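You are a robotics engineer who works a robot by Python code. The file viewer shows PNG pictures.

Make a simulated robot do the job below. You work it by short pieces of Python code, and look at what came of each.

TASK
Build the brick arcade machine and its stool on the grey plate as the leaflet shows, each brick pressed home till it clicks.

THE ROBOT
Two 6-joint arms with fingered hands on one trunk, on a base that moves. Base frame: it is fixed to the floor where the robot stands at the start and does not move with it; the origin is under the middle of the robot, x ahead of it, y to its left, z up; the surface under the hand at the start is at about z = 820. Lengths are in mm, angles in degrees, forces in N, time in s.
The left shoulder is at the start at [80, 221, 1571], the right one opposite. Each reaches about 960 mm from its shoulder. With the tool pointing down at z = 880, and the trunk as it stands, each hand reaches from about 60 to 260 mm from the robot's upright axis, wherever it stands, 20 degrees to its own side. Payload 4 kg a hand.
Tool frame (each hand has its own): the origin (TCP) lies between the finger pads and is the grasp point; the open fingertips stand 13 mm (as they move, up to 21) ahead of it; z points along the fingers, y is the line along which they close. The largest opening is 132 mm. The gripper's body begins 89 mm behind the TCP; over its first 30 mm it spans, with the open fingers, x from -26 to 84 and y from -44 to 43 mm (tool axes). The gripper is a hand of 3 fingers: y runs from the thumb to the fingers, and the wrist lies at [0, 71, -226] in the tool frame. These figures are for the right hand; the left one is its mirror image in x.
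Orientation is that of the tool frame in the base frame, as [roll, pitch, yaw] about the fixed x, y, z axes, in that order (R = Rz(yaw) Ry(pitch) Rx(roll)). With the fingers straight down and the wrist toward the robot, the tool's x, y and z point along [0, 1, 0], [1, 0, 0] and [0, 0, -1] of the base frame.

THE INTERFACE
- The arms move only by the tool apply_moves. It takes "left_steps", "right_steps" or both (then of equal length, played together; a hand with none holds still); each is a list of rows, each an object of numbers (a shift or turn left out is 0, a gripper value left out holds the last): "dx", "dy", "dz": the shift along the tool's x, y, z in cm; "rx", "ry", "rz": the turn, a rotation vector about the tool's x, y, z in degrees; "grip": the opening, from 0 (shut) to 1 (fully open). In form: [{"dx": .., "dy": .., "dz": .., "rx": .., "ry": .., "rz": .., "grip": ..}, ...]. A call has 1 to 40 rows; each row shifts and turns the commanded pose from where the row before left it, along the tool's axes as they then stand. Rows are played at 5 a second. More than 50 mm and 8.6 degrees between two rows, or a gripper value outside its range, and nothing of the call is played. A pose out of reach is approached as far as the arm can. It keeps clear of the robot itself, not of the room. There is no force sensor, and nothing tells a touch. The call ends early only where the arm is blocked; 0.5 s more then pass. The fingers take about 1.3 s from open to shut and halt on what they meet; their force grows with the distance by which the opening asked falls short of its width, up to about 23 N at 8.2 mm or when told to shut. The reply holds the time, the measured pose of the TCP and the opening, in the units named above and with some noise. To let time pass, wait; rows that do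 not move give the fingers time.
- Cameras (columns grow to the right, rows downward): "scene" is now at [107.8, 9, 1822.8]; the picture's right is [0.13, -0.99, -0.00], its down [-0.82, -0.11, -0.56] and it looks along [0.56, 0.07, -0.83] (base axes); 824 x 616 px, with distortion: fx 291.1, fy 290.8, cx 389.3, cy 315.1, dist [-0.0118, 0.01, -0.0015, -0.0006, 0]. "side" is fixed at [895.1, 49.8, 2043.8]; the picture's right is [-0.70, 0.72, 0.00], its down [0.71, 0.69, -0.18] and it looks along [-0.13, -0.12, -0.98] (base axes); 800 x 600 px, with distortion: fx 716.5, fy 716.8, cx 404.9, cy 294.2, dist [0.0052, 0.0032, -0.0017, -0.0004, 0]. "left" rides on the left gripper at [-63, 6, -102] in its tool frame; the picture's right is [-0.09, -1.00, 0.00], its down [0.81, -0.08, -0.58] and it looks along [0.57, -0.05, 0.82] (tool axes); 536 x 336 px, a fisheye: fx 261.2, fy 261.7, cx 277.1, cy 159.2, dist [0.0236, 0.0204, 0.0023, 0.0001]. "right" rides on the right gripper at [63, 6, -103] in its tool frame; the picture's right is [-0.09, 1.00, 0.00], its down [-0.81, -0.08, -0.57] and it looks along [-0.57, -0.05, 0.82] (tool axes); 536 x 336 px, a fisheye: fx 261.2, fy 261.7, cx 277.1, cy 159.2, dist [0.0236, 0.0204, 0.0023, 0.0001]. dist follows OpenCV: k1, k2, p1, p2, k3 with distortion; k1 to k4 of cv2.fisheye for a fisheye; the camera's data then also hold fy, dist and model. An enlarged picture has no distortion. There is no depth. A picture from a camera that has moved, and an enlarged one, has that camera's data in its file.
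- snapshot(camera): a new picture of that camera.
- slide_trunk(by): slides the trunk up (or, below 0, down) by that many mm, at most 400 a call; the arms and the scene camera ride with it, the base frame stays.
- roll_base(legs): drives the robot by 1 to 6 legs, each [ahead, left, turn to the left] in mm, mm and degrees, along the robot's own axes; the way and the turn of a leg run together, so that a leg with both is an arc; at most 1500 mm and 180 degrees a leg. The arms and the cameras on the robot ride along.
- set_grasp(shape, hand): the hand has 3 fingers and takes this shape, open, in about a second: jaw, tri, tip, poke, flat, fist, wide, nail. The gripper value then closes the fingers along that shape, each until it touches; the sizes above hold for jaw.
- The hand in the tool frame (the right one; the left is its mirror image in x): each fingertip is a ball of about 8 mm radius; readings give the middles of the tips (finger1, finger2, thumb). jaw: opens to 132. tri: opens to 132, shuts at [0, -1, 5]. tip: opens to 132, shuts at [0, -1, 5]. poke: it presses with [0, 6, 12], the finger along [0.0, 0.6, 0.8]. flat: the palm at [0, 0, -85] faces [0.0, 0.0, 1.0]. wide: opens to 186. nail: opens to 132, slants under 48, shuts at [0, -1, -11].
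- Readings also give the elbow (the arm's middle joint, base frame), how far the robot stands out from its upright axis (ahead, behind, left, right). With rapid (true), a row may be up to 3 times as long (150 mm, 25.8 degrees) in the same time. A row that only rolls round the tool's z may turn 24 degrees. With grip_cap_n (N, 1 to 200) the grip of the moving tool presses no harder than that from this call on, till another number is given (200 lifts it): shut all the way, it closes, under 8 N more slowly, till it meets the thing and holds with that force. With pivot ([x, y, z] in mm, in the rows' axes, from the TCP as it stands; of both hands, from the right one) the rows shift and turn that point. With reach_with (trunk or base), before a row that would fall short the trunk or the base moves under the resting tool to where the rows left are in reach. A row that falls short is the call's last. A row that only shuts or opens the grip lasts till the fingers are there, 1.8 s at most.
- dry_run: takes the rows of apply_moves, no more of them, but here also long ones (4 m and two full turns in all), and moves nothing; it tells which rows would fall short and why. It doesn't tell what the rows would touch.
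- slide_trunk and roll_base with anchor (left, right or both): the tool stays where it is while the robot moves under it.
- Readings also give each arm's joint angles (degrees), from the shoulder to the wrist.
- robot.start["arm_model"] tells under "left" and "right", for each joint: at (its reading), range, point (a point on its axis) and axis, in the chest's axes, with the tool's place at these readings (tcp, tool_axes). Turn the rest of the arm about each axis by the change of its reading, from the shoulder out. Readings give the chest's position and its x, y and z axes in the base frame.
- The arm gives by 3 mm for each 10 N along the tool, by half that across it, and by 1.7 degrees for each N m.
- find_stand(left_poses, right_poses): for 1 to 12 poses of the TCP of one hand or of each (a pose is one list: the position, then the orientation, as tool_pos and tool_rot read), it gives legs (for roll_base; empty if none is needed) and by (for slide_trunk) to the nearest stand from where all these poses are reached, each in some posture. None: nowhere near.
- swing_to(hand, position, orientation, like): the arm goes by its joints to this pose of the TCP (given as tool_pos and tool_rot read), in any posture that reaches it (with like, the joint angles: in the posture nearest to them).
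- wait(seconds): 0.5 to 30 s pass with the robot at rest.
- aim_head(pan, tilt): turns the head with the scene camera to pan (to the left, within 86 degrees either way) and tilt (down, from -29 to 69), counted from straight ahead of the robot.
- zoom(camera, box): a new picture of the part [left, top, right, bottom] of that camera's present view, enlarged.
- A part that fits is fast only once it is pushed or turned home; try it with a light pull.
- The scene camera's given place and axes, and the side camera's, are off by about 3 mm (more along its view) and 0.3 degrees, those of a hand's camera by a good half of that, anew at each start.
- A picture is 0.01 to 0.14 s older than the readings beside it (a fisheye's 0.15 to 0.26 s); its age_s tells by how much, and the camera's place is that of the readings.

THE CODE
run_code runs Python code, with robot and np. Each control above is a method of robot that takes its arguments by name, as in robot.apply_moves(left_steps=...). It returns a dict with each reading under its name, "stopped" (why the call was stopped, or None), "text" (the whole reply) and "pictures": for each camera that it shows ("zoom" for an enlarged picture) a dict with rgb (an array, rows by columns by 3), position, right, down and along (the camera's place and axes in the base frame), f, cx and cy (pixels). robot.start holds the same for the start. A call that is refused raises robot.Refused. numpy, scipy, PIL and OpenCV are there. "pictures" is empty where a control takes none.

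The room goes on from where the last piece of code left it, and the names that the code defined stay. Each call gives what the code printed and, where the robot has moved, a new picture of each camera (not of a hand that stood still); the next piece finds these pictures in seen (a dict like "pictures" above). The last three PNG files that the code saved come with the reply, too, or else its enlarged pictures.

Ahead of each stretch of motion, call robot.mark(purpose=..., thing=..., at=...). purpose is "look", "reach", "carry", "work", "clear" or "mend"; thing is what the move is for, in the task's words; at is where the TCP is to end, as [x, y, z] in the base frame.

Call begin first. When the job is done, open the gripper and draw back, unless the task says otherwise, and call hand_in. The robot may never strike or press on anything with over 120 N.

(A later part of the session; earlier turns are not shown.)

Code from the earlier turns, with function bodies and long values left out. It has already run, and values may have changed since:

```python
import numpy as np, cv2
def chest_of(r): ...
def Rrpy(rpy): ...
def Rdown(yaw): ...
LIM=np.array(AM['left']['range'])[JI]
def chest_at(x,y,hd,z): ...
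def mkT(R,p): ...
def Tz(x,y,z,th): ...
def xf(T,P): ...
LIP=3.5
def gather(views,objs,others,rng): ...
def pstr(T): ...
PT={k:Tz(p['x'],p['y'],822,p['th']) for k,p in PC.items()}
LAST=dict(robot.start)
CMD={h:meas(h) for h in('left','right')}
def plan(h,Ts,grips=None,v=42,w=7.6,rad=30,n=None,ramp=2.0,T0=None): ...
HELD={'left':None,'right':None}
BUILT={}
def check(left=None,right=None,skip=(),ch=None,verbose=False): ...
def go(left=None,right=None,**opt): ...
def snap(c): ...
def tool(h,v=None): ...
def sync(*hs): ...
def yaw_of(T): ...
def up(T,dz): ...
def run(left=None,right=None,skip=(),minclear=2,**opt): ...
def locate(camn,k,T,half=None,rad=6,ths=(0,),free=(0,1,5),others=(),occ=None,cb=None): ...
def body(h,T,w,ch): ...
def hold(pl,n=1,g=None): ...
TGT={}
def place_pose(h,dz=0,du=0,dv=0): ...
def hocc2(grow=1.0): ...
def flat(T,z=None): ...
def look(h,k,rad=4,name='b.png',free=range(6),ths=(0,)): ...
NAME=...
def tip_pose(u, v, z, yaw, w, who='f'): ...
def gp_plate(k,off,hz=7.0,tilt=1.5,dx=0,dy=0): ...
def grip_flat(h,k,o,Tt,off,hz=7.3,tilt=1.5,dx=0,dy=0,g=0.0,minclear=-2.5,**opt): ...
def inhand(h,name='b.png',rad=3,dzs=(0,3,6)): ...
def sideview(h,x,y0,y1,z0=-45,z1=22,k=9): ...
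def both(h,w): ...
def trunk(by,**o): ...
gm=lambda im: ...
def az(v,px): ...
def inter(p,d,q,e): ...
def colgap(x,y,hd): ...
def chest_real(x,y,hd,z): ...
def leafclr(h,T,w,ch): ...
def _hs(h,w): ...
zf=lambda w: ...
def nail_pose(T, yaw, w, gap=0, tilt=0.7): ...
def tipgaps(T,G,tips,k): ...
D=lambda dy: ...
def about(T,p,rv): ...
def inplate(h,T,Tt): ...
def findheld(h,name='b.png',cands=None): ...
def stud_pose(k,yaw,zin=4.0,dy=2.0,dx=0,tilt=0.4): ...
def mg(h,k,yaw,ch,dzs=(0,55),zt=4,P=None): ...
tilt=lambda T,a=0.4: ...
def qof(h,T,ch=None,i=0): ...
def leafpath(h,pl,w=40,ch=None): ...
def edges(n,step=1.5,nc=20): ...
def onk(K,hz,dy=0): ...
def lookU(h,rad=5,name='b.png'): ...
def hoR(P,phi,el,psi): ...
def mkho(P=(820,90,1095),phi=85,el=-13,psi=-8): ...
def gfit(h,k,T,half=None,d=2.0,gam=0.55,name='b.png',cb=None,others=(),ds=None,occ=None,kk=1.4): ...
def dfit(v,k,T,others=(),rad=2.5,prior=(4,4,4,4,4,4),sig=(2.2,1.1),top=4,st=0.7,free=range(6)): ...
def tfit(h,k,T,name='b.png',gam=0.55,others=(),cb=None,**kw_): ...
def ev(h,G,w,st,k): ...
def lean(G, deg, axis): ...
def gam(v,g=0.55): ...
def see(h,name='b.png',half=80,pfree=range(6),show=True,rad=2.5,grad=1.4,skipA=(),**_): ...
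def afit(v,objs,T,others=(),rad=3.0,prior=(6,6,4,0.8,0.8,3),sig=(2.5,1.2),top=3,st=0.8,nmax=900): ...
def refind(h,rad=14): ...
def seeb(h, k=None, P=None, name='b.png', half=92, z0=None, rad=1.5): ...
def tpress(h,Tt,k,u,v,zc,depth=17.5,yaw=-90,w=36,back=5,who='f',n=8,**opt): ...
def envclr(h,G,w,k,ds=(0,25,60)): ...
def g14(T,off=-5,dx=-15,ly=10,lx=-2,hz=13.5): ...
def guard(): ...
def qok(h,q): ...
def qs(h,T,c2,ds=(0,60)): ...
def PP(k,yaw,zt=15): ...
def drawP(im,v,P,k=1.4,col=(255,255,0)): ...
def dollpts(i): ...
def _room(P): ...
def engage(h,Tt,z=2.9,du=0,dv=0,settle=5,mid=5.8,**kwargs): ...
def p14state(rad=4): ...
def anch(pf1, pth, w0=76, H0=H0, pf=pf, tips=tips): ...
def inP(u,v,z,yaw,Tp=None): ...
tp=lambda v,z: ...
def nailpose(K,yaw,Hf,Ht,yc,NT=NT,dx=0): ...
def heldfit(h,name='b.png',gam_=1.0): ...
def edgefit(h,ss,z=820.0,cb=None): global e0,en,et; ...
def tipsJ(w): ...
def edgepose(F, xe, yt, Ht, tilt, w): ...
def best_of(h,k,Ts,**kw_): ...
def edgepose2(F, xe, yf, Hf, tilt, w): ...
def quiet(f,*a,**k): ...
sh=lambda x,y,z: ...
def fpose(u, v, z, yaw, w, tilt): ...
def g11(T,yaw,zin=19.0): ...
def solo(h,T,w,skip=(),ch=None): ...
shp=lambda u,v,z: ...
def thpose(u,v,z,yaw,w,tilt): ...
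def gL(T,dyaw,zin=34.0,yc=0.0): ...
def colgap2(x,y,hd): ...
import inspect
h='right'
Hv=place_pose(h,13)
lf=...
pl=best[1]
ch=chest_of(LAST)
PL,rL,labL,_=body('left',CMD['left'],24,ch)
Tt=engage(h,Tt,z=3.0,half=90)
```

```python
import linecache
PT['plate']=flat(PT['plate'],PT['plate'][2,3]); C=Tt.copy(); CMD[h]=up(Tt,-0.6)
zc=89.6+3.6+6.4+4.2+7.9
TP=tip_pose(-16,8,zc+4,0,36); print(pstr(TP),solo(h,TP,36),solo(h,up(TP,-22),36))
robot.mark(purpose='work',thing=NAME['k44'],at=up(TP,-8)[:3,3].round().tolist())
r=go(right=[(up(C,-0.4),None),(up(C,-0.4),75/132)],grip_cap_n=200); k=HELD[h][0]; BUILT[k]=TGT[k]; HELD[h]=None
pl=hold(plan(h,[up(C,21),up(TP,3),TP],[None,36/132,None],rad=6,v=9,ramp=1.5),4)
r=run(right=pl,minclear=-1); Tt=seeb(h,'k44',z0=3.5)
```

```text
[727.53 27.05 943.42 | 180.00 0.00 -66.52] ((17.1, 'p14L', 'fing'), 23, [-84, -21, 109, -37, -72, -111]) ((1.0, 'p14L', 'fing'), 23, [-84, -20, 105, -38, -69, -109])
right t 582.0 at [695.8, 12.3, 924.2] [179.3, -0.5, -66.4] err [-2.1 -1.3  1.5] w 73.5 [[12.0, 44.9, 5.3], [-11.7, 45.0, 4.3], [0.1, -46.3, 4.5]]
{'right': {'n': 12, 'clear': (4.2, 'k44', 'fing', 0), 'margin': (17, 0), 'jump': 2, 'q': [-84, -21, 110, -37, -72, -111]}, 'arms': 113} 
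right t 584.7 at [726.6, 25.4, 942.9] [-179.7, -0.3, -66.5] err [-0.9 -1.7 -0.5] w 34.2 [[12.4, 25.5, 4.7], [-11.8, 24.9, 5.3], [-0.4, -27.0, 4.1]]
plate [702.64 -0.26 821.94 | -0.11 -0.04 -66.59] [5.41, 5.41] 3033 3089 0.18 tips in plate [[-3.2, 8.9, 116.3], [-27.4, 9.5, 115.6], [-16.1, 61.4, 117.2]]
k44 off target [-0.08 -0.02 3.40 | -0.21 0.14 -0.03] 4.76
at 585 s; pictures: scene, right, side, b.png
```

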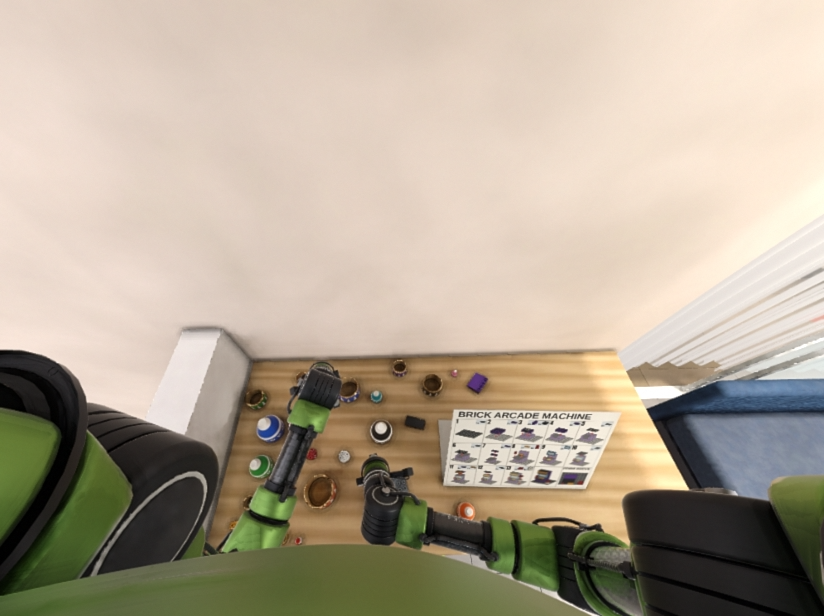

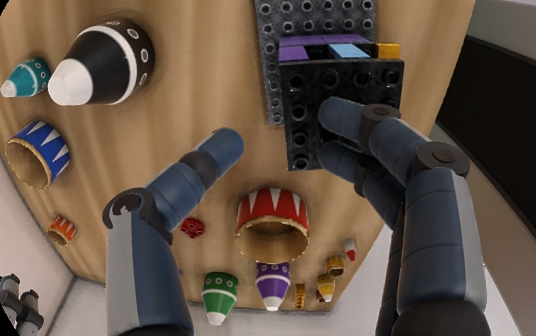

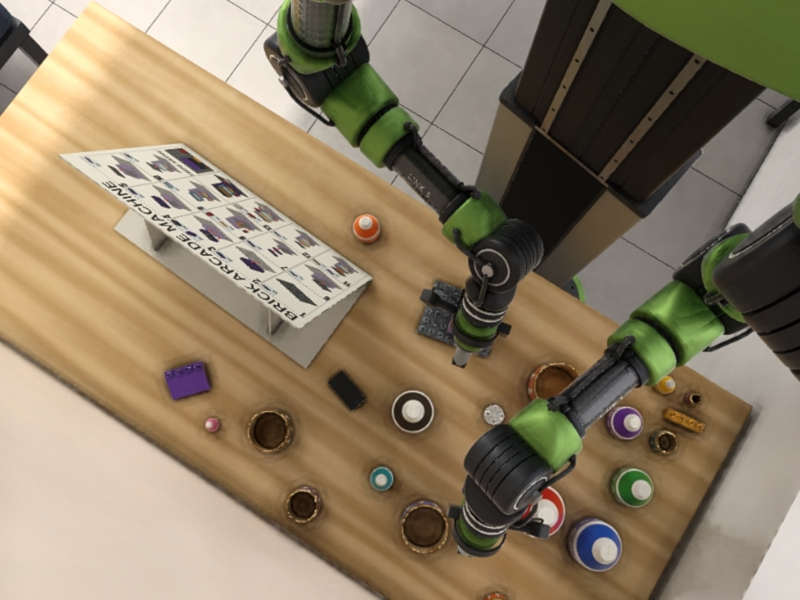

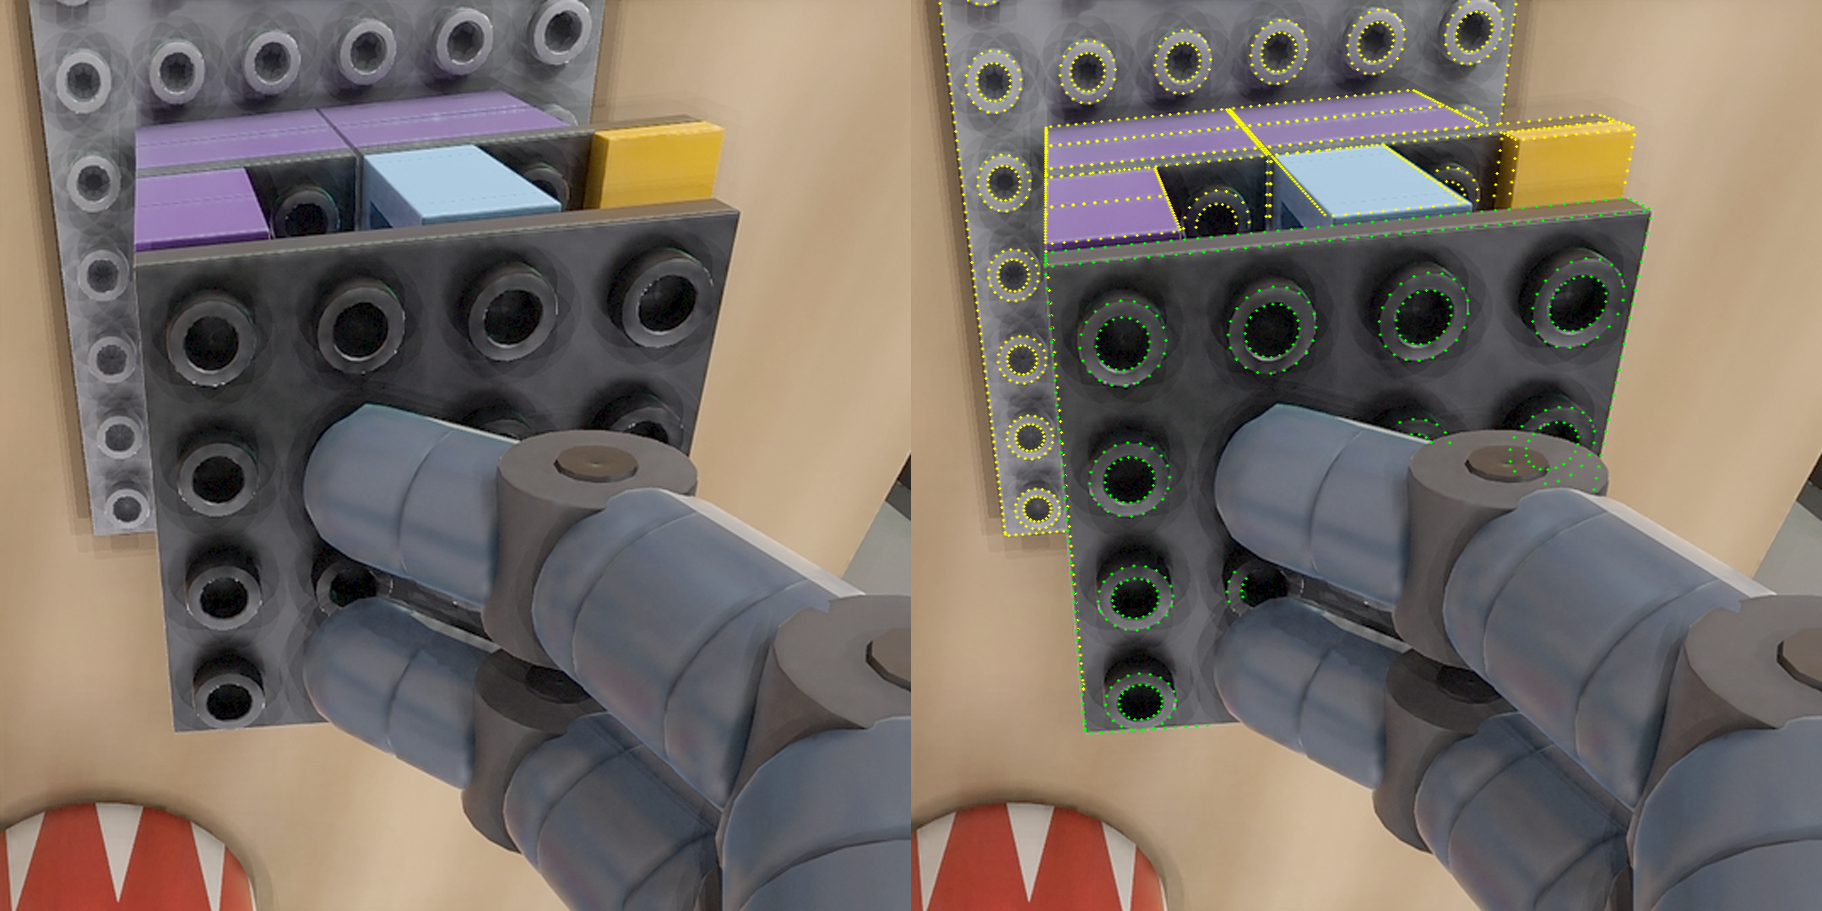

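```python
r=tpress(h,Tt,'k44',-16,8,zc-0.2,yaw=0,w=34); Tt=seeb(h,'k44')
```

```text
right t 588.6 at [724.3, 25.1, 943.7] [180.0, 0.3, -66.3] err [-2.4 -2.5  0.3] w 35.0 [[12.9, 25.5, 6.3], [-11.8, 24.9, 5.3], [-0.4, -27.0, 4.1]]
plate [701.84 0.25 822.19 | 0.04 -0.11 -66.48] [5.36, 5.36] 2818 2892 0.14 tips in plate [[-3.0, 6.9, 115.1], [-27.7, 7.5, 116.3], [-16.4, 59.4, 117.2]]
k44 off target [-0.06 -0.09 -0.39 | -0.02 0.17 -0.09] 4.97
at 589 s; pictures: scene, side, b.png
```

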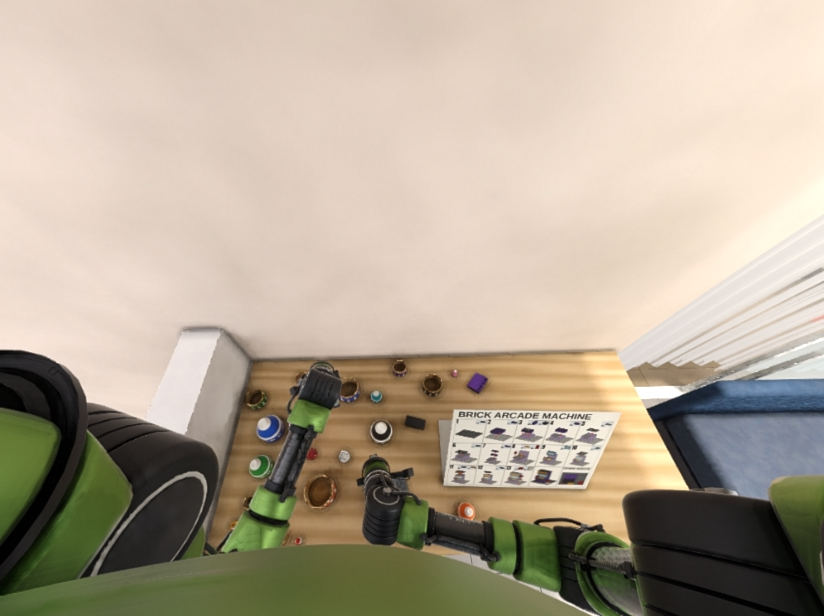

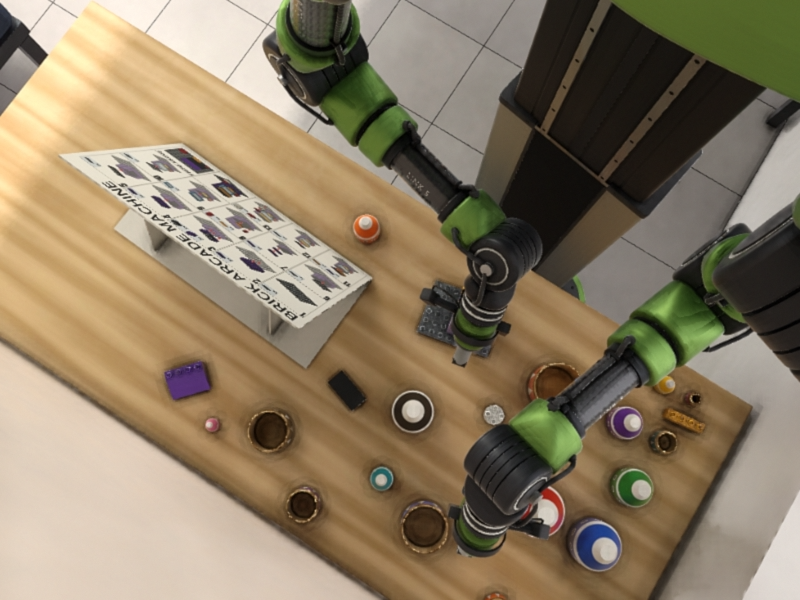

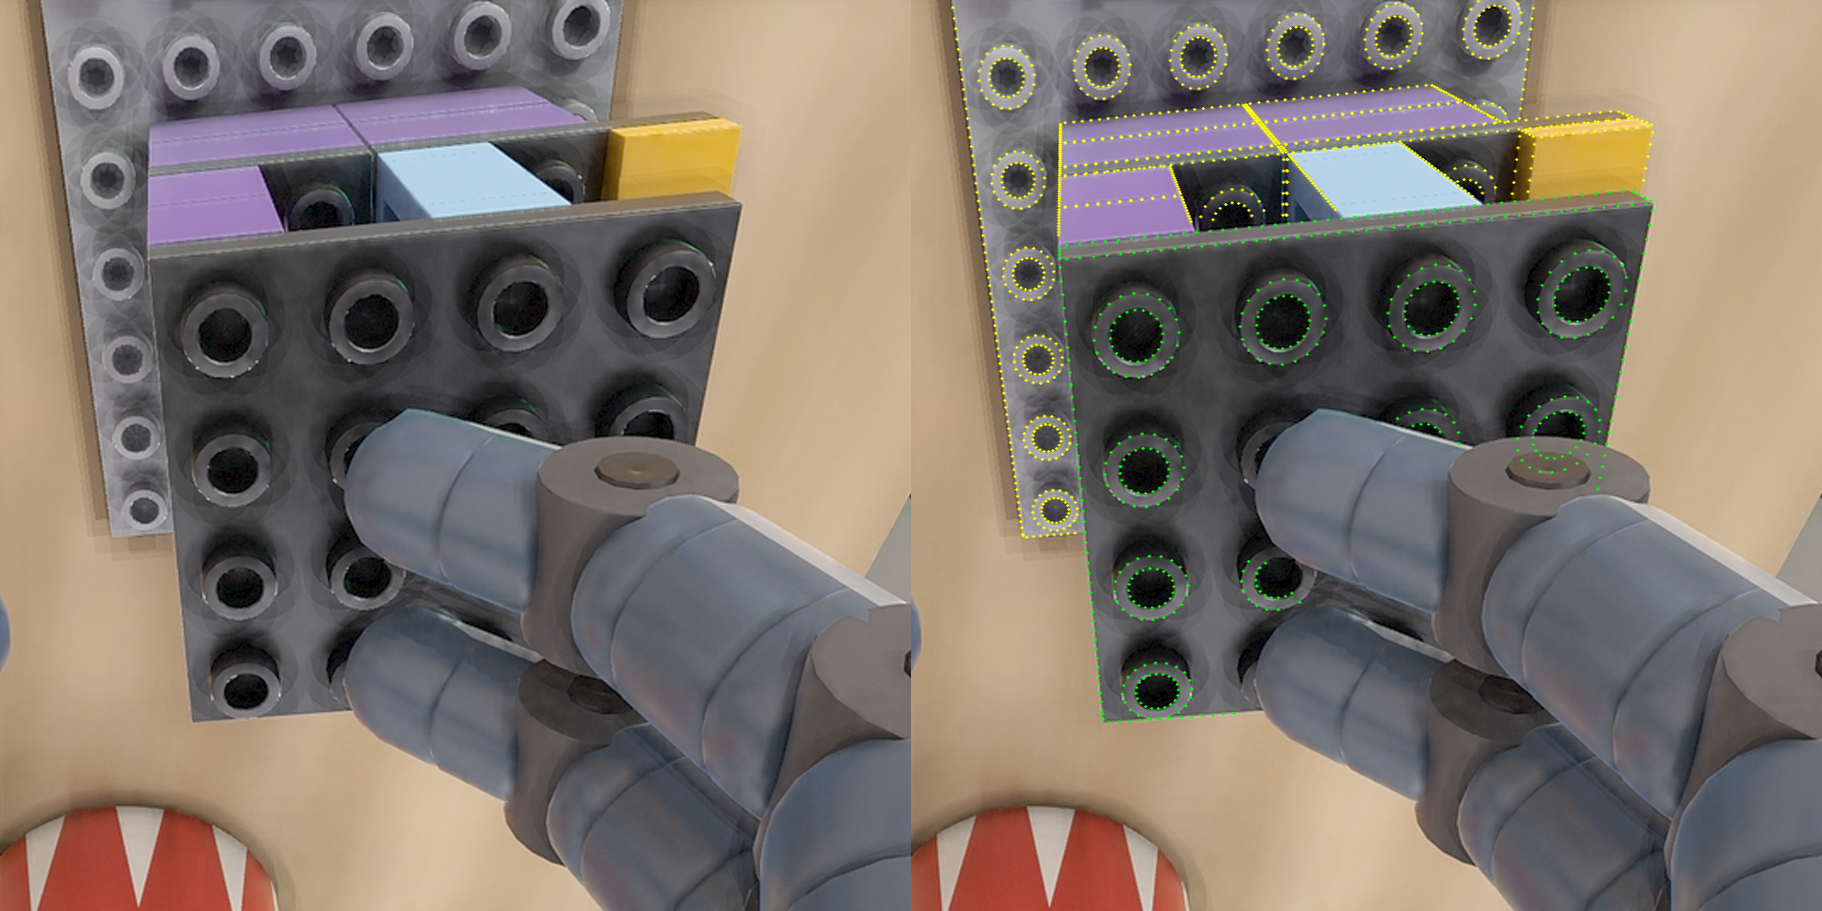

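```python
PT['plate']=flat(PT['plate'],822); CMD[h]=Tt
print(LAST['robot x, y, heading'],LAST['chest position'])
```

```text
[559.7, -27.6, 2.4] [562.3, -27.8, 1577.3]
at 589 s; pictures: none, as the robot has not moved
```

```python
Ts=PT['slope']; print(pstr(Ts),LIM)
ch=chest_of(LAST)
def slopegrip(Ts,lean_=0,flip=False,H=8.5,y0=-4):
    # tips' middle at local (0,y0,H); tool y along local x
    th=yaw_of(Ts); R=Rdown(th+(90 if flip else -90))@Rrpy([0,lean_,0])
    return mkT(R,xf(Ts,[0,y0,H])-R@[0,0,4.6])
for ln in (-40,-30,-20,-10,0,10,20,30,40):
    G_=slopegrip(Ts,ln); out=[]
    for z in (1500,1577,1650,1720):
        c_=chest_at(559.7,-27.7,2.4,z); s_=solo(h,G_,74,skip=('slope',),ch=c_)
        out.append(None if s_ is None else (leafclr(h,G_,74,c_),s_[0][:3]))
    print(ln,out)
```

```text
[1099.94 -256.34 821.30 | 0.00 0.00 -28.95] [[-107.  107.]
 [ -66.  124.]
 [   2.  147.]
 [-164.  164.]
 [-115.  115.]
 [-172.  172.]]
-40 [((-41, -5), (-47.4, 'strut', 'wrist')), ((-42, 21), (-44.5, 'strut', 'wrist')), None, None]
-30 [((-46, 6), (-45.7, 'leaf', 'fore')), ((-45, -8), (-46.8, 'strut', 'fore')), ((-42, 32), (-41.6, 'leaf', 'fore')), None]
-20 [((-39, 20), (-42.7, 'strut', 'fore')), ((-40, 19), (-41.0, 'strut', 'fore')), ((-22, 14), (-21.6, 'leaf', 'fore')), None]
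-10 [((-43, 28), (-43.2, 'leaf', 'fore')), ((-25, 35), (-25.0, 'leaf', 'fore')), ((1, 39), (0.7, 'leaf', 'fore')), None]
0 [((-32, 34), (-32.3, 'leaf', 'fore')), ((-8, 43), (-8.0, 'leaf', 'fore')), ((24, 34), (24.3, 'leaf', 'fore')), None]
10 [((-24, 37), (-24.0, 'leaf', 'fore')), ((8, 48), (8.5, 'leaf', 'fore')), None, None]
20 [((-18, 39), (-18.4, 'leaf', 'fore')), ((27, 46), (26.6, 'leaf', 'fore')), None, None]
30 [((-14, 41), (-13.9, 'leaf', 'fore')), ((58, 26), (24.2, 'wallB', 'palm')), None, None]
40 [((-4, 42), (-4.5, 'leaf', 'fore')), None, None, None]
at 589 s; pictures: none, as the robot has not moved
```

```python
Tseat=PT['plate']@Tz(-16,8,96,0)
for ln in (0,5,10,15,20,25,30):
    G_=slopegrip(Ts,ln); out=[]
    for z in (1577,1600,1625,1650,1670):
        c_=chest_at(559.7,-27.7,2.4,z); s_=solo(h,G_,74,skip=('slope',),ch=c_)
        out.append(None if s_ is None else (leafclr(h,G_,74,c_),s_[0][:2]))
    print(ln,out)
print()
for ln in (0,10,15,20,25,30):
    P_=slopegrip(Tseat,ln); out=[]
    for st in ((324.8,44.9,1.7,1577),(324.8,44.9,1.7,1625),(559.7,-27.7,2.4,1577),(559.7,-27.7,2.4,1650)):
        c_=chest_at(*st); s_=solo(h,P_,74,skip=('slope','k44'),ch=c_)
        out.append(None if s_ is None else (s_[0][:2],s_[1],s_[2]))
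    print(ln,out)
```

```text
0 [((-8, 43), (-8.0, 'leaf')), ((0, 48), (0.2, 'leaf')), ((11, 47), (10.7, 'leaf')), ((24, 34), (24.3, 'leaf')), None]
5 [((1, 46), (0.7, 'leaf')), ((11, 51), (10.7, 'leaf')), ((22, 43), (21.6, 'leaf')), ((37, 28), (37.3, 'leaf')), None]
10 [((8, 48), (8.5, 'leaf')), ((20, 49), (20.2, 'leaf')), ((34, 37), (34.1, 'leaf')), None, None]
15 [((18, 51), (17.7, 'leaf')), ((31, 43), (31.0, 'leaf')), ((49, 29), (42.7, 'wallB')), None, None]
20 [((27, 46), (26.6, 'leaf')), ((44, 35), (38.6, 'wallB')), None, None, None]
25 [((39, 38), (31.3, 'wallB')), ((65, 22), (31.3, 'wallB')), None, None, None]
30 [((58, 26), (24.2, 'wallB')), None, None, None, None]

0 [((11.7, 'p14L'), 13, [-43, -3, 91, -38, -102, -73]), ((11.7, 'p14L'), 19, [-43, -1, 82, -37, -96, -68]), ((11.7, 'p14L'), -9, [-84, -8, 97, -21, -124, -34]), ((11.7, 'p14L'), 3, [-84, -5, 82, -19, -112, -29])]
10 [((10.2, 'p14L'), 8, [-41, 3, 84, -37, -107, -80]), ((10.2, 'p14L'), 14, [-41, 5, 74, -35, -101, -75]), ((10.2, 'p14L'), -11, [-78, -5, 93, -18, -126, -43]), ((10.2, 'p14L'), 1, [-78, -2, 78, -16, -114, -38])]
15 [((9.5, 'p14L'), 5, [-40, 6, 80, -36, -110, -83]), ((9.5, 'p14L'), 13, [-40, 9, 69, -35, -102, -77]), ((9.5, 'p14L'), -12, [-75, -3, 91, -16, -127, -47]), ((9.5, 'p14L'), 0, [-75, 0, 75, -14, -115, -43])]
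20 [((8.9, 'p14L'), 4, [-39, 10, 75, -36, -111, -85]), ((8.9, 'p14L'), 11, [-39, 12, 63, -34, -104, -80]), ((8.9, 'p14L'), -13, [-73, -1, 88, -15, -128, -50]), ((8.9, 'p14L'), -1, [-73, 2, 71, -13, -116, -47])]
25 [((8.3, 'p14L'), 2, [-38, 13, 69, -35, -113, -88]), ((8.3, 'p14L'), 10, [-38, 16, 56, -33, -105, -82]), ((8.3, 'p14L'), -14, [-71, 1, 84, -13, -129, -54]), ((8.3, 'p14L'), -1, [-71, 5, 67, -11, -116, -51])]
30 [((7.9, 'p14L'), 1, [-38, 17, 62, -34, -114, -89]), ((7.9, 'p14L'), 10, [-38, 21, 47, -32, -105, -83]), ((7.9, 'p14L'), -15, [-69, 3, 80, -12, -130, -57]), ((7.9, 'p14L'), -1, [-69, 7, 61, -10, -116, -54])]
at 589 s; pictures: none, as the robot has not moved
```

```python
PT['slope']=flat(PT['slope'],822); Ts=PT['slope']
cz=chest_at(559.7,-27.6,2.4,1632)
Gs=slopegrip(Ts,10,H=10.7,y0=-4.5); print(pstr(Gs),leafclr(h,Gs,78,cz),solo(h,Gs,78,skip=('slope',),ch=cz))
def Pl(x,y,z,yaw,ln): return mkT(Rdown(yaw)@Rrpy([0,ln,0]),[x,y,z])
C0_=up(CMD[h],55)
Hs=up(Gs,30)
sv=dict(CMD); CMD['right']=C0_; CMD['left']=up(sv['left'],55)
for m1,m2,m3 in [((900,-35,1020,-108,4),(1060,-80,990,-135,10),(1110,-215,930,-128,10)),((900,-40,1020,-105,4),(1070,-90,990,-125,10),(1115,-215,930,-122,10)),((920,-45,1020,-105,6),(1090,-110,985,-125,10),(1115,-225,925,-122,10)),((920,-45,1020,-105,6),(1090,-110,985,-140,10),(1112,-235,925,-130,10))]:
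    pl=hold(plan(h,[Pl(*m1),Pl(*m2),Pl(*m3),up(Hs,15),Hs],grips=[None,None,78/132,None,None],v=38,w=7,rad=40),4)
    print(len(pl),check(right=pl,ch=cz),leafpath(h,pl,40,cz))
CMD.update(sv)
```

```text
[1098.15 -259.58 837.23 | 180.00 -10.00 -118.95] (38, 35) ((37.7, 'leaf', 'fore'), 35, [-5, 18, 37, -54, -38, -108])
23 {'right': {'n': 23, 'clear': (16.5, 'slope', 'fing', 18), 'margin': (24, 0), 'jump': 9, 'q': [-5, 13, 51, -46, -43, -119]}, 'arms': 42} ([154, 140, 121, 102, 84, 67, 53, 38, 36, 50, 74, 95, 105, 100, 93, 81, 60, 45, 41, 41, 41, 41, 41], 24)
23 {'right': {'n': 23, 'clear': (16.5, 'slope', 'fing', 18), 'margin': (24, 0), 'jump': 7, 'q': [-5, 13, 51, -46, -43, -119]}, 'arms': 52} ([154, 138, 117, 97, 77, 59, 43, 31, 36, 56, 83, 105, 107, 97, 90, 79, 60, 45, 41, 41, 41, 41, 41], 24)
22 {'right': {'n': 22, 'clear': (16.5, 'slope', 'fing', 17), 'margin': (24, 0), 'jump': 7, 'q': [-5, 13, 51, -46, -43, -119]}, 'arms': 49} ([153, 135, 111, 87, 65, 48, 36, 36, 51, 76, 103, 115, 103, 93, 81, 61, 45, 41, 41, 41, 41, 41], 24)
23 {'right': {'n': 23, 'clear': (16.5, 'slope', 'fing', 18), 'margin': (24, 0), 'jump': 9, 'q': [-5, 13, 51, -46, -43, -119]}, 'arms': 48} ([153, 135, 112, 89, 67, 49, 38, 34, 44, 64, 88, 107, 119, 108, 97, 82, 58, 45, 41, 41, 41, 41, 41], 24)
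at 589 s; pictures: none, as the robot has not moved
```

```python
robot.mark(purpose='reach',thing=NAME['slope'],at=Gs[:3,3].round().tolist())
trunk(55)
m1,m2,m3=(920,-42,1028,-105,6),(1090,-110,990,-125,10),(1115,-225,925,-122,10)
pl=hold(plan(h,[Pl(*m1),Pl(*m2),Pl(*m3),up(Hs,15),Hs],grips=[None,None,78/132,None,None],v=38,w=7,rad=40),4)
lf=leafpath(h,pl); print(lf); assert min(lf[0])>=33
r=run(right=pl)
o,Tt=look(h,'slope',rad=4)
print(LAST['chest position'])
```

```text
[561.3, -29.5, 1586.0] 589.3 None
left [912.2, 202.2, 1009.6] [179.8, 0.1, -61.4] cmd [914.52 202.82 1055.24 | 179.78 0.12 -61.35]
right [724.4, 25.6, 952.9] [180.0, 0.3, -66.3] cmd [725.04 27.97 998.60 | 179.83 0.28 -66.43]
([153, 136, 112, 89, 69, 54, 44, 42, 56, 79, 105, 102, 90, 79, 67, 46, 29, 25, 25, 25, 25, 25], 25)
Traceback (most recent call last):
  File "code329", line 5, in <module>
    lf=leafpath(h,pl); print(lf); assert min(lf[0])>=33
                                         ^^^^^^^^^^^^^^
AssertionError
at 589 s; pictures: scene, right, left, side
```

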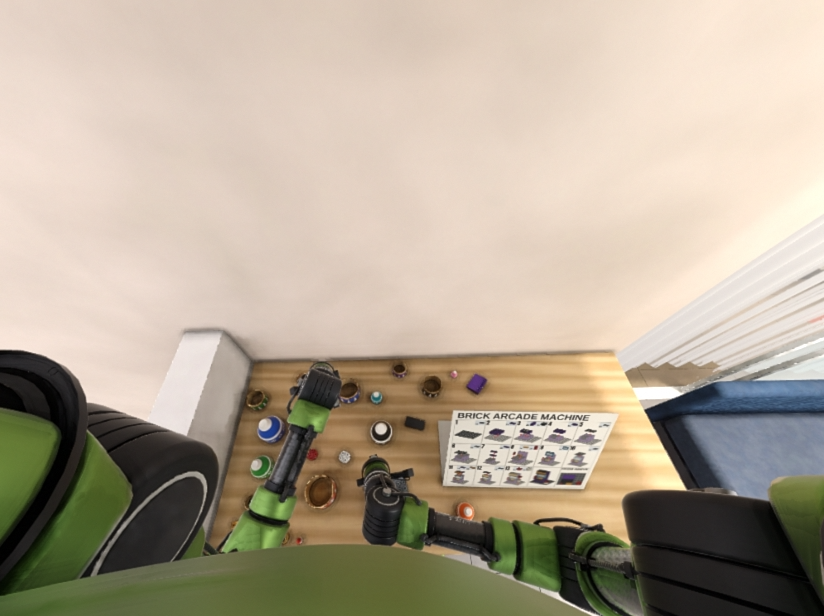

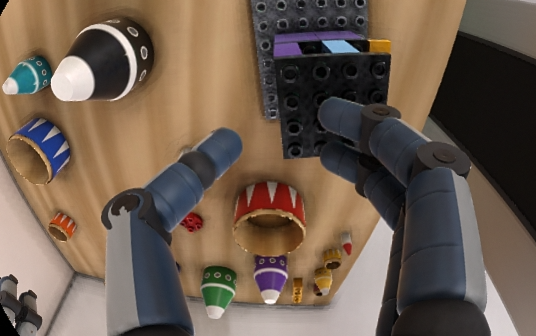

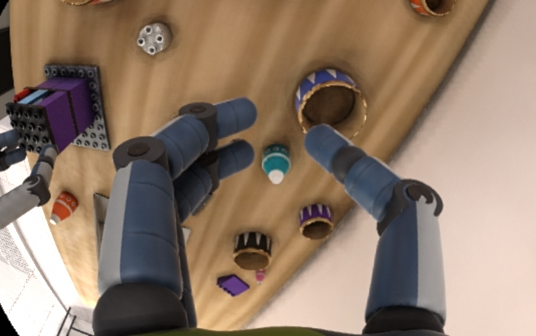

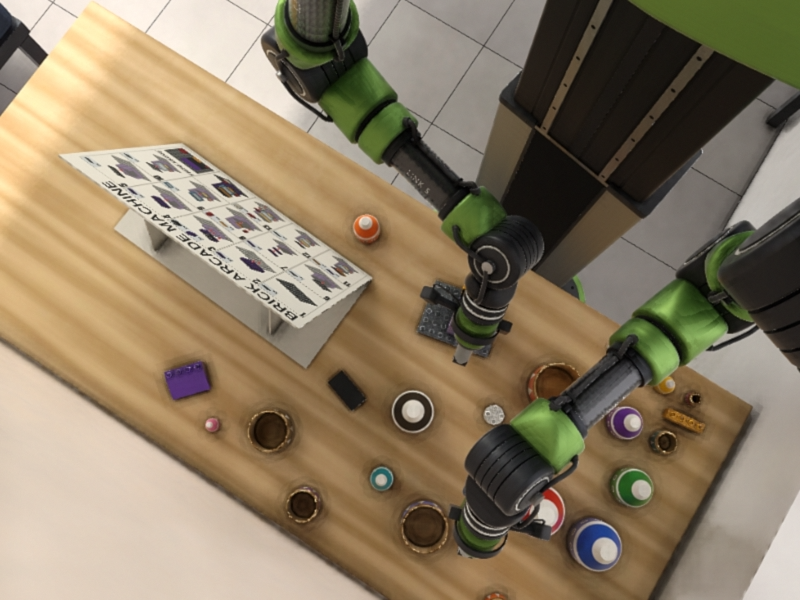

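```python
print(LAST['text'][:600])
sync(); ch=chest_of(LAST); print({k:pstr(v) for k,v in CMD.items()})
for ln in (16,18,20,22,24):
    G_=slopegrip(Ts,ln,H=8.3+12*np.sin(np.radians(ln)),y0=-4.5); print(ln,leafclr(h,G_,78,ch),leafclr(h,up(G_,30),78,ch),solo(h,G_,78,skip=('slope',)))
P_=slopegrip(Tseat,22,H=12.8,y0=-4.5)
for hd in (1.7,-10,12):
  for y in (120,45,-30,-100):
    print(hd,y,[(x,(lambda s:None if s is None else s[1])(solo(h,P_,74,skip=('slope','k44'),ch=chest_at(x,y,hd,1586)))) for x in (150,200,250,325,400)])
```

```text
time_s: 589.3
left_tool_pos: [912.2, 202.2, 1009.6]
left_tool_rot: [179.8, 0.1, -61.4]
left_gripper_width: 23.5
left_shape: jaw
left_fingertips: [[-12.1, 20.0, 5.4], [12.4, 19.2, 5.1], [0.3, -21.1, 3.7]]
left_joint angles: [-9.5, -24.8, 0.0, 122.0, -24.3, -65.3, -140.4]
left_elbow: [510.5, 209.3, 1230.1]
right_tool_pos: [724.4, 25.6, 952.9]
right_tool_rot: [180.0, 0.3, -66.3]
right_gripper_width: 35.4
right_shape: jaw
right_fingertips: [[11.6, 26.8, 5.1], [-11.8, 24.9, 5.3], [-0.4, -27.0, 4.1]]
right_joint angles: [-85.5, -21.0, 0.0, 109.8, -37.2, -72.7, -109.3]
right_elbow: [645.7, -344.2, 12
{'left': '[914.39 202.02 1009.53 | 179.83 0.04 -61.21]', 'right': '[724.58 26.43 952.37 | 179.89 0.34 -66.51]'}
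16 (27, 48) (33, 47) ((26.6, 'leaf', 'fore'), 48, [-8, 15, 50, -48, -50, -119])
18 (31, 45) (36, 47) ((30.6, 'leaf', 'fore'), 45, [-9, 16, 47, -50, -51, -118])
20 (35, 43) (40, 48) ((34.8, 'leaf', 'fore'), 43, [-9, 18, 45, -52, -52, -117])
22 (40, 40) (43, 49) ((36.0, 'wallB', 'palm'), 40, [-10, 19, 42, -53, -53, -116])
24 (45, 36) (46, 49) ((33.1, 'wallB', 'palm'), 36, [-11, 21, 38, -55, -54, -115])
1.7 120 [(150, 25), (200, 17), (250, 13), (325, 7), (400, 2)]
1.7 45 [(150, None), (200, 18), (250, 11), (325, 4), (400, -2)]
1.7 -30 [(150, None), (200, None), (250, 14), (325, 3), (400, -3)]
1.7 -100 [(150, None), (200, None), (250, None), (325, 9), (400, -1)]
-10 120 [(150, None), (200, 25), (250, 17), (325, 10), (400, 4)]
-10 45 [(150, None), (200, None), (250, 18), (325, 8), (400, 1)]
-10 -30 [(150, None), (200, None), (250, None), (325, 10), (400, 1)]
-10 -100 [(150, None), (200, None), (250, None), (325, None), (400, 6)]
12 120 [(150, 19), (200, 14), (250, 11), (325, 6), (400, 1)]
12 45 [(150, 19), (200, 12), (250, 7), (325, 1), (400, -4)]
12 -30 [(150, None), (200, 14), (250, 7), (325, 0), (400, -6)]
12 -100 [(150, None), (200, None), (250, 13), (325, 2), (400, -5)]
at 589 s; pictures: none, as the robot has not moved
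```

```python
Gs=slopegrip(Ts,21,H=12.7,y0=-4.5); Hs=up(Gs,26)
best=None
for m1,m2,m3 in [((920,-42,1028,-105,8),(1090,-110,990,-125,17),(1110,-225,925,-122,21)),((920,-35,1028,-105,12),(1080,-110,990,-125,20),(1105,-225,925,-122,21)),((920,-48,1028,-102,12),(1080,-120,985,-120,20),(1105,-235,915,-120,21))]:
    pl=hold(plan(h,[up(CMD[h],22),Pl(*m1),Pl(*m2),Pl(*m3),up(Hs,15),Hs],grips=[None,None,None,78/132,None,None],v=38,w=7,rad=40),4)
    c=check(right=pl); lf=leafpath(h,pl); print(len(pl),c,lf)
    sc=min(min(lf[0]),c['arms']+5)
    if best is None or sc>best[0]: best=(sc,pl)
print(best[0]); assert best[0]>=33
robot.mark(purpose='reach',thing=NAME['slope'],at=Gs[:3,3].round().tolist())
r=run(right=best[1])
o,Tt=look(h,'slope',rad=4)
print(LAST['chest position'])
```

```text
23 {'right': {'n': 23, 'clear': (13.3, 'slope', 'fing', 18), 'margin': (24, 0), 'jump': 8, 'q': [-10, 15, 53, -49, -57, -123]}, 'arms': 29} ([144, 135, 126, 105, 85, 66, 54, 48, 49, 64, 88, 114, 108, 97, 86, 75, 58, 43, 41, 41, 41, 41, 41], 24)
23 {'right': {'n': 23, 'clear': (13.3, 'slope', 'fing', 18), 'margin': (22, 7), 'jump': 8, 'q': [-10, 15, 53, -49, -57, -123]}, 'arms': 8} ([144, 135, 128, 110, 92, 75, 66, 60, 57, 67, 87, 113, 108, 95, 84, 73, 56, 43, 41, 41, 41, 41, 41], 22)
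23 {'right': {'n': 23, 'clear': (13.3, 'slope', 'fing', 18), 'margin': (23, 0), 'jump': 8, 'q': [-10, 15, 53, -49, -57, -123]}, 'arms': 23} ([144, 134, 126, 106, 87, 68, 57, 51, 50, 61, 83, 108, 102, 89, 78, 69, 55, 43, 41, 41, 41, 41, 41], 23)
34
{'right': {'n': 23, 'clear': (13.3, 'slope', 'fing', 18), 'margin': (24, 0), 'jump': 8, 'q': [-10, 15, 53, -49, -57, -123]}, 'arms': 29} 
right t 594.0 at [1097.9, -258.7, 865.8] [-179.7, -20.9, -119.0] err [-0.7  0.1  0.8] w 78.9 [[12.1, 46.6, 5.6], [-12.3, 47.6, 5.6], [0.2, -48.2, 3.4]]
slope [1100.64 -255.84 822.46 | 1.77 0.24 -28.89] was [1099.94 -256.34 822.00 | 0.00 0.00 -28.95] s 7.8 382 382 0.01 | in tool [-18.32 1.59 39.08 | -157.33 -0.28 -90.23]
[562.7, -28.2, 1587.8]
at 594 s; pictures: scene, right, side, b.png
```

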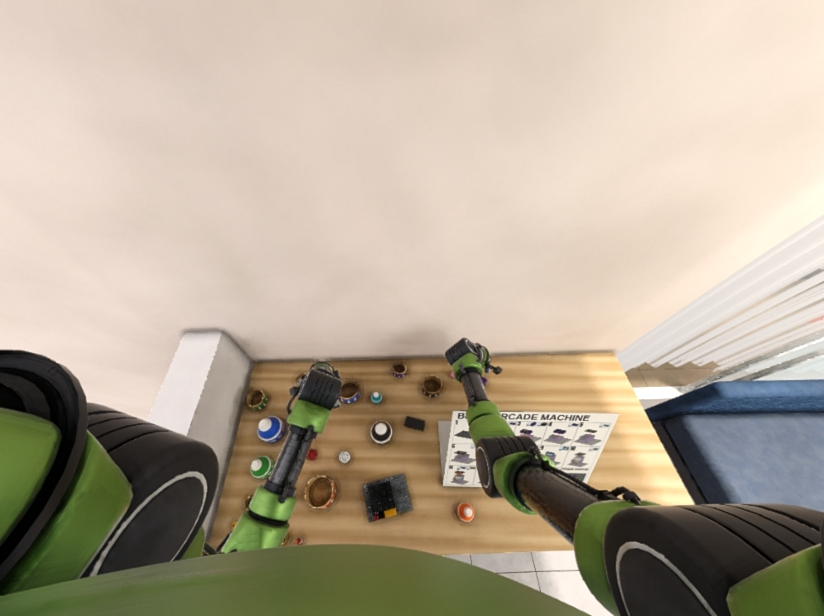

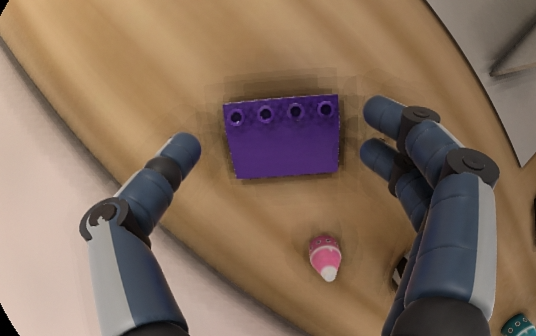

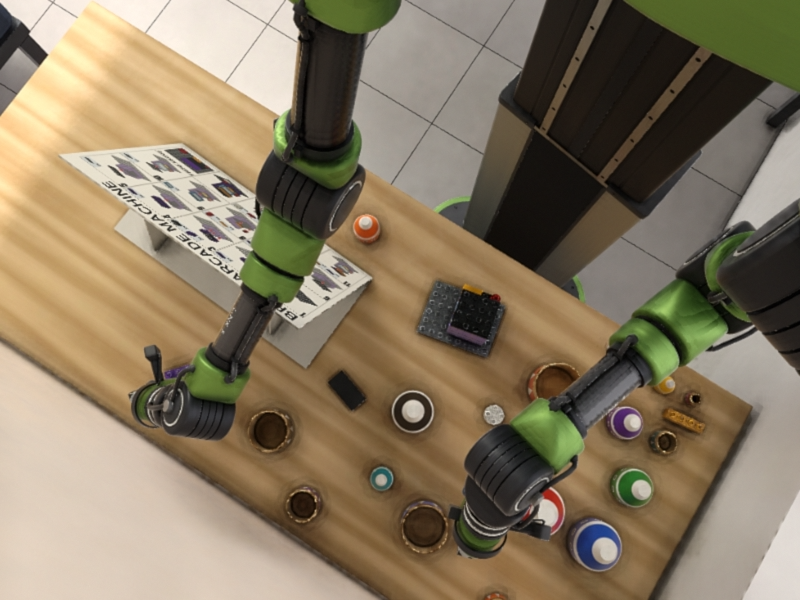

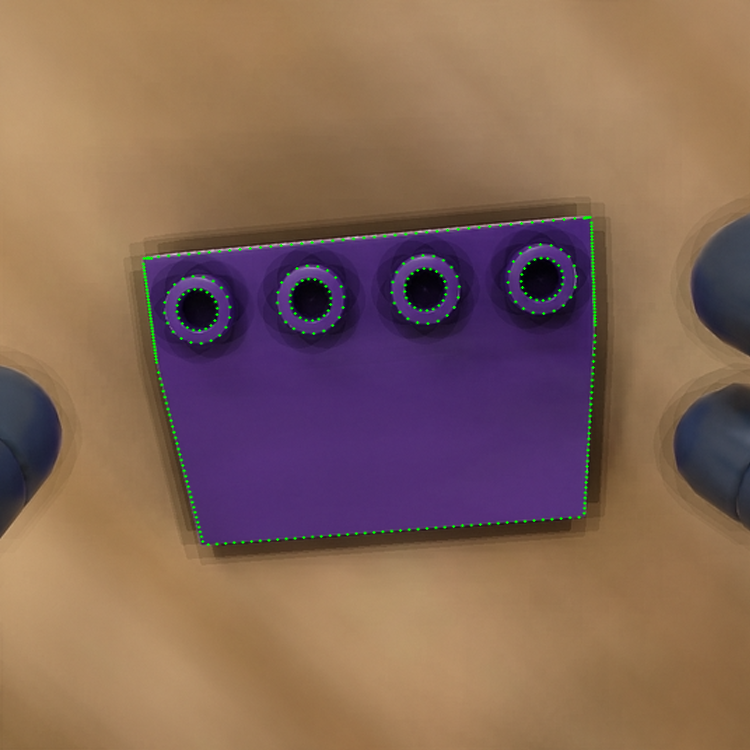

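```python
print(LIP, hasattr(edges,'cache_clear')); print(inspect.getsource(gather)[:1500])
LIP0=LIP; cb=snap(h); Tt=tool(h,cb)
for L_ in (2.0,2.5,3.0,3.5,4.0,4.5,5.0,5.5,6.0):
    LIP=L_
    oo=locate(h,'slope',flat(o['T'],822),rad=1.5,free=range(6),occ=hocc2(),cb=cb); print(L_,pstr(oo['T']),oo['inf'])
LIP=LIP0
```

```text
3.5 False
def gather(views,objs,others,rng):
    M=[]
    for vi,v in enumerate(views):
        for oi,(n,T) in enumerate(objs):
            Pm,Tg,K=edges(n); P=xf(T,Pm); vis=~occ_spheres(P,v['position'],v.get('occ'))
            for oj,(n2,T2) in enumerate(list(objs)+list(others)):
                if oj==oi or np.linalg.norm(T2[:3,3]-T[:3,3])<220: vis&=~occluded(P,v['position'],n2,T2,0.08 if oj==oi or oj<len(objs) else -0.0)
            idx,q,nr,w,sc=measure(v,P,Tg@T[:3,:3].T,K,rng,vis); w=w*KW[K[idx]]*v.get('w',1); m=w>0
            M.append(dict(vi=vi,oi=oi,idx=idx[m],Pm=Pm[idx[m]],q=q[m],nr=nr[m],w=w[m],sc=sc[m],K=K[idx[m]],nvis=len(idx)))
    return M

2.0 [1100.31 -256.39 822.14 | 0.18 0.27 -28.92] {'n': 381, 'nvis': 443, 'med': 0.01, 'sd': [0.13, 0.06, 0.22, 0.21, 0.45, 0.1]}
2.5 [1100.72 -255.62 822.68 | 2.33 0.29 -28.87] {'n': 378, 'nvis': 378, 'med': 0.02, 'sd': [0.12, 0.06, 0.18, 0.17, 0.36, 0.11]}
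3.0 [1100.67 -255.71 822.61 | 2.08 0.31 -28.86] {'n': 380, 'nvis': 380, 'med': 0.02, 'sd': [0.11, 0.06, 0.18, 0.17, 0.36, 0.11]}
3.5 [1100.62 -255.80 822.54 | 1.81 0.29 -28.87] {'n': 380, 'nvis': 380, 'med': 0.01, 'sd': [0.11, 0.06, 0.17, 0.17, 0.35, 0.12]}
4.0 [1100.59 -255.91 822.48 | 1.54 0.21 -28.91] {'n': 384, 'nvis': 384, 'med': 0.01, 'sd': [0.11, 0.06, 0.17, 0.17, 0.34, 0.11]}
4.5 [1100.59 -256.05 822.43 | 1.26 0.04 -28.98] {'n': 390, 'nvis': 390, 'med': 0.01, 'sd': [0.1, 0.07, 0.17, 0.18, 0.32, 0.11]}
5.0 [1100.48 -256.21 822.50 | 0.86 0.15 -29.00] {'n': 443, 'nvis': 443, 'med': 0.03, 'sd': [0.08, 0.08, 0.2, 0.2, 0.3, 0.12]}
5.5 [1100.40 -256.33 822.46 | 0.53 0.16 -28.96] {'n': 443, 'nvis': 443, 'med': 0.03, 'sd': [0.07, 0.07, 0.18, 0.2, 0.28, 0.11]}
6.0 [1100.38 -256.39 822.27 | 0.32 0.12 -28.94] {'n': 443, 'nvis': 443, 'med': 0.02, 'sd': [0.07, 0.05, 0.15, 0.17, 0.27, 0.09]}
at 594 s; pictures: 2443_zoom.png, 2446_zoom.png, 2449_zoom.png
```

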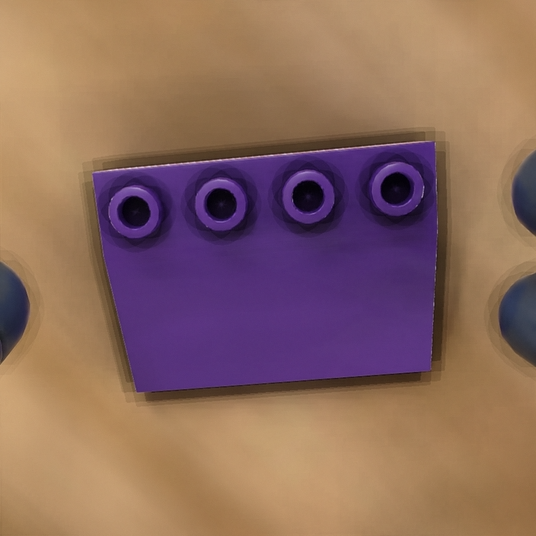

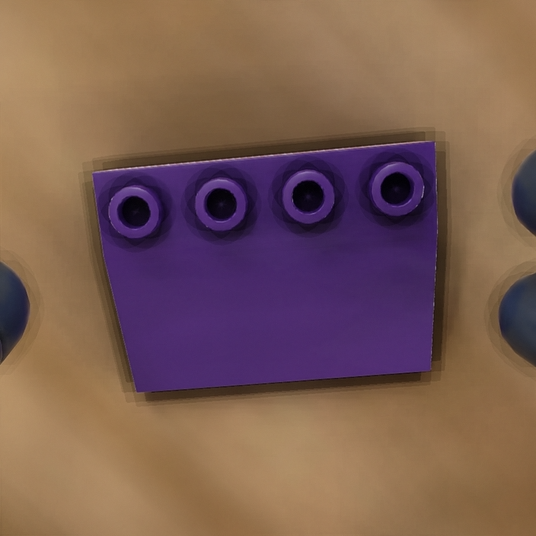

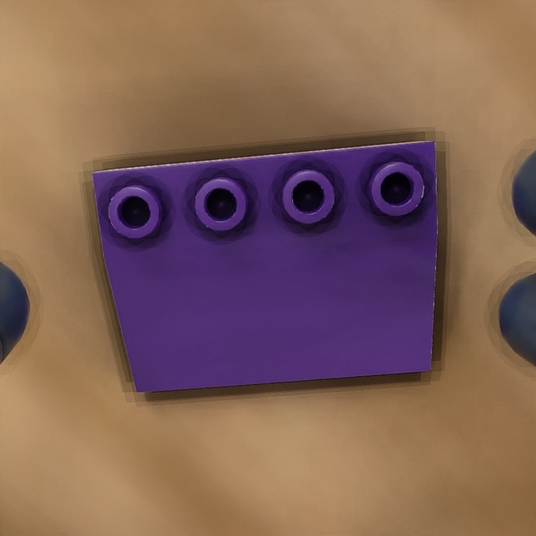

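```python
LIP=6.2
oo=locate(h,'slope',flat(o['T'],822),rad=1.5,free=range(6),occ=hocc2(),cb=cb); print(pstr(oo['T']),oo['inf'])
PT['slope']=flat(oo['T'],oo['T'][2,3]); Ts=PT['slope']; CMD[h]=Tt
Gs=slopegrip(Ts,21,H=13.0,y0=-3.5)@mkT(np.eye(3),[0,-0.3,0])
pl=hold(plan(h,[Gs],grips=[72/132],n=5,ramp=1),3); print(leafpath(h,pl))
r=run(right=pl,skip=('slope',),minclear=-1)
o,Tt=look(h,'slope',rad=1.5); print(inplate(h,o['T'],Tt).tolist())
```

```text
[1100.37 -256.41 822.18 | 0.24 0.10 -28.94] {'n': 443, 'nvis': 443, 'med': 0.01, 'sd': [0.07, 0.05, 0.14, 0.17, 0.26, 0.08]}
([42, 40, 39, 39, 39, 39, 39, 39], 41)
{'right': {'n': 8, 'clear': (36.1, 'wallB', 'palm', 0), 'margin': (41, 4), 'jump': 3, 'q': [-10, 19, 43, -53, -52, -116]}, 'arms': 242} 
right t 595.9 at [1097.4, -260.1, 840.4] [-179.7, -20.9, -119.0] err [-2.3 -1.9  0.9] w 72.5 [[12.3, 44.1, 5.4], [-11.3, 44.1, 4.9], [0.3, -45.3, 4.1]]
slope [1100.59 -256.19 823.05 | 0.41 -0.03 -28.93] was [1100.37 -256.41 822.18 | 0.00 0.00 -28.94] s 8.0 443 443 0.02 | in tool [-8.84 0.11 15.88 | -158.74 -0.14 -90.14]
[[-44.1, -15.8, 17.3], [-44.0, 6.3, 9.2], [45.4, -4.3, 14.4]]
at 596 s; pictures: scene, right, side, b.png
```

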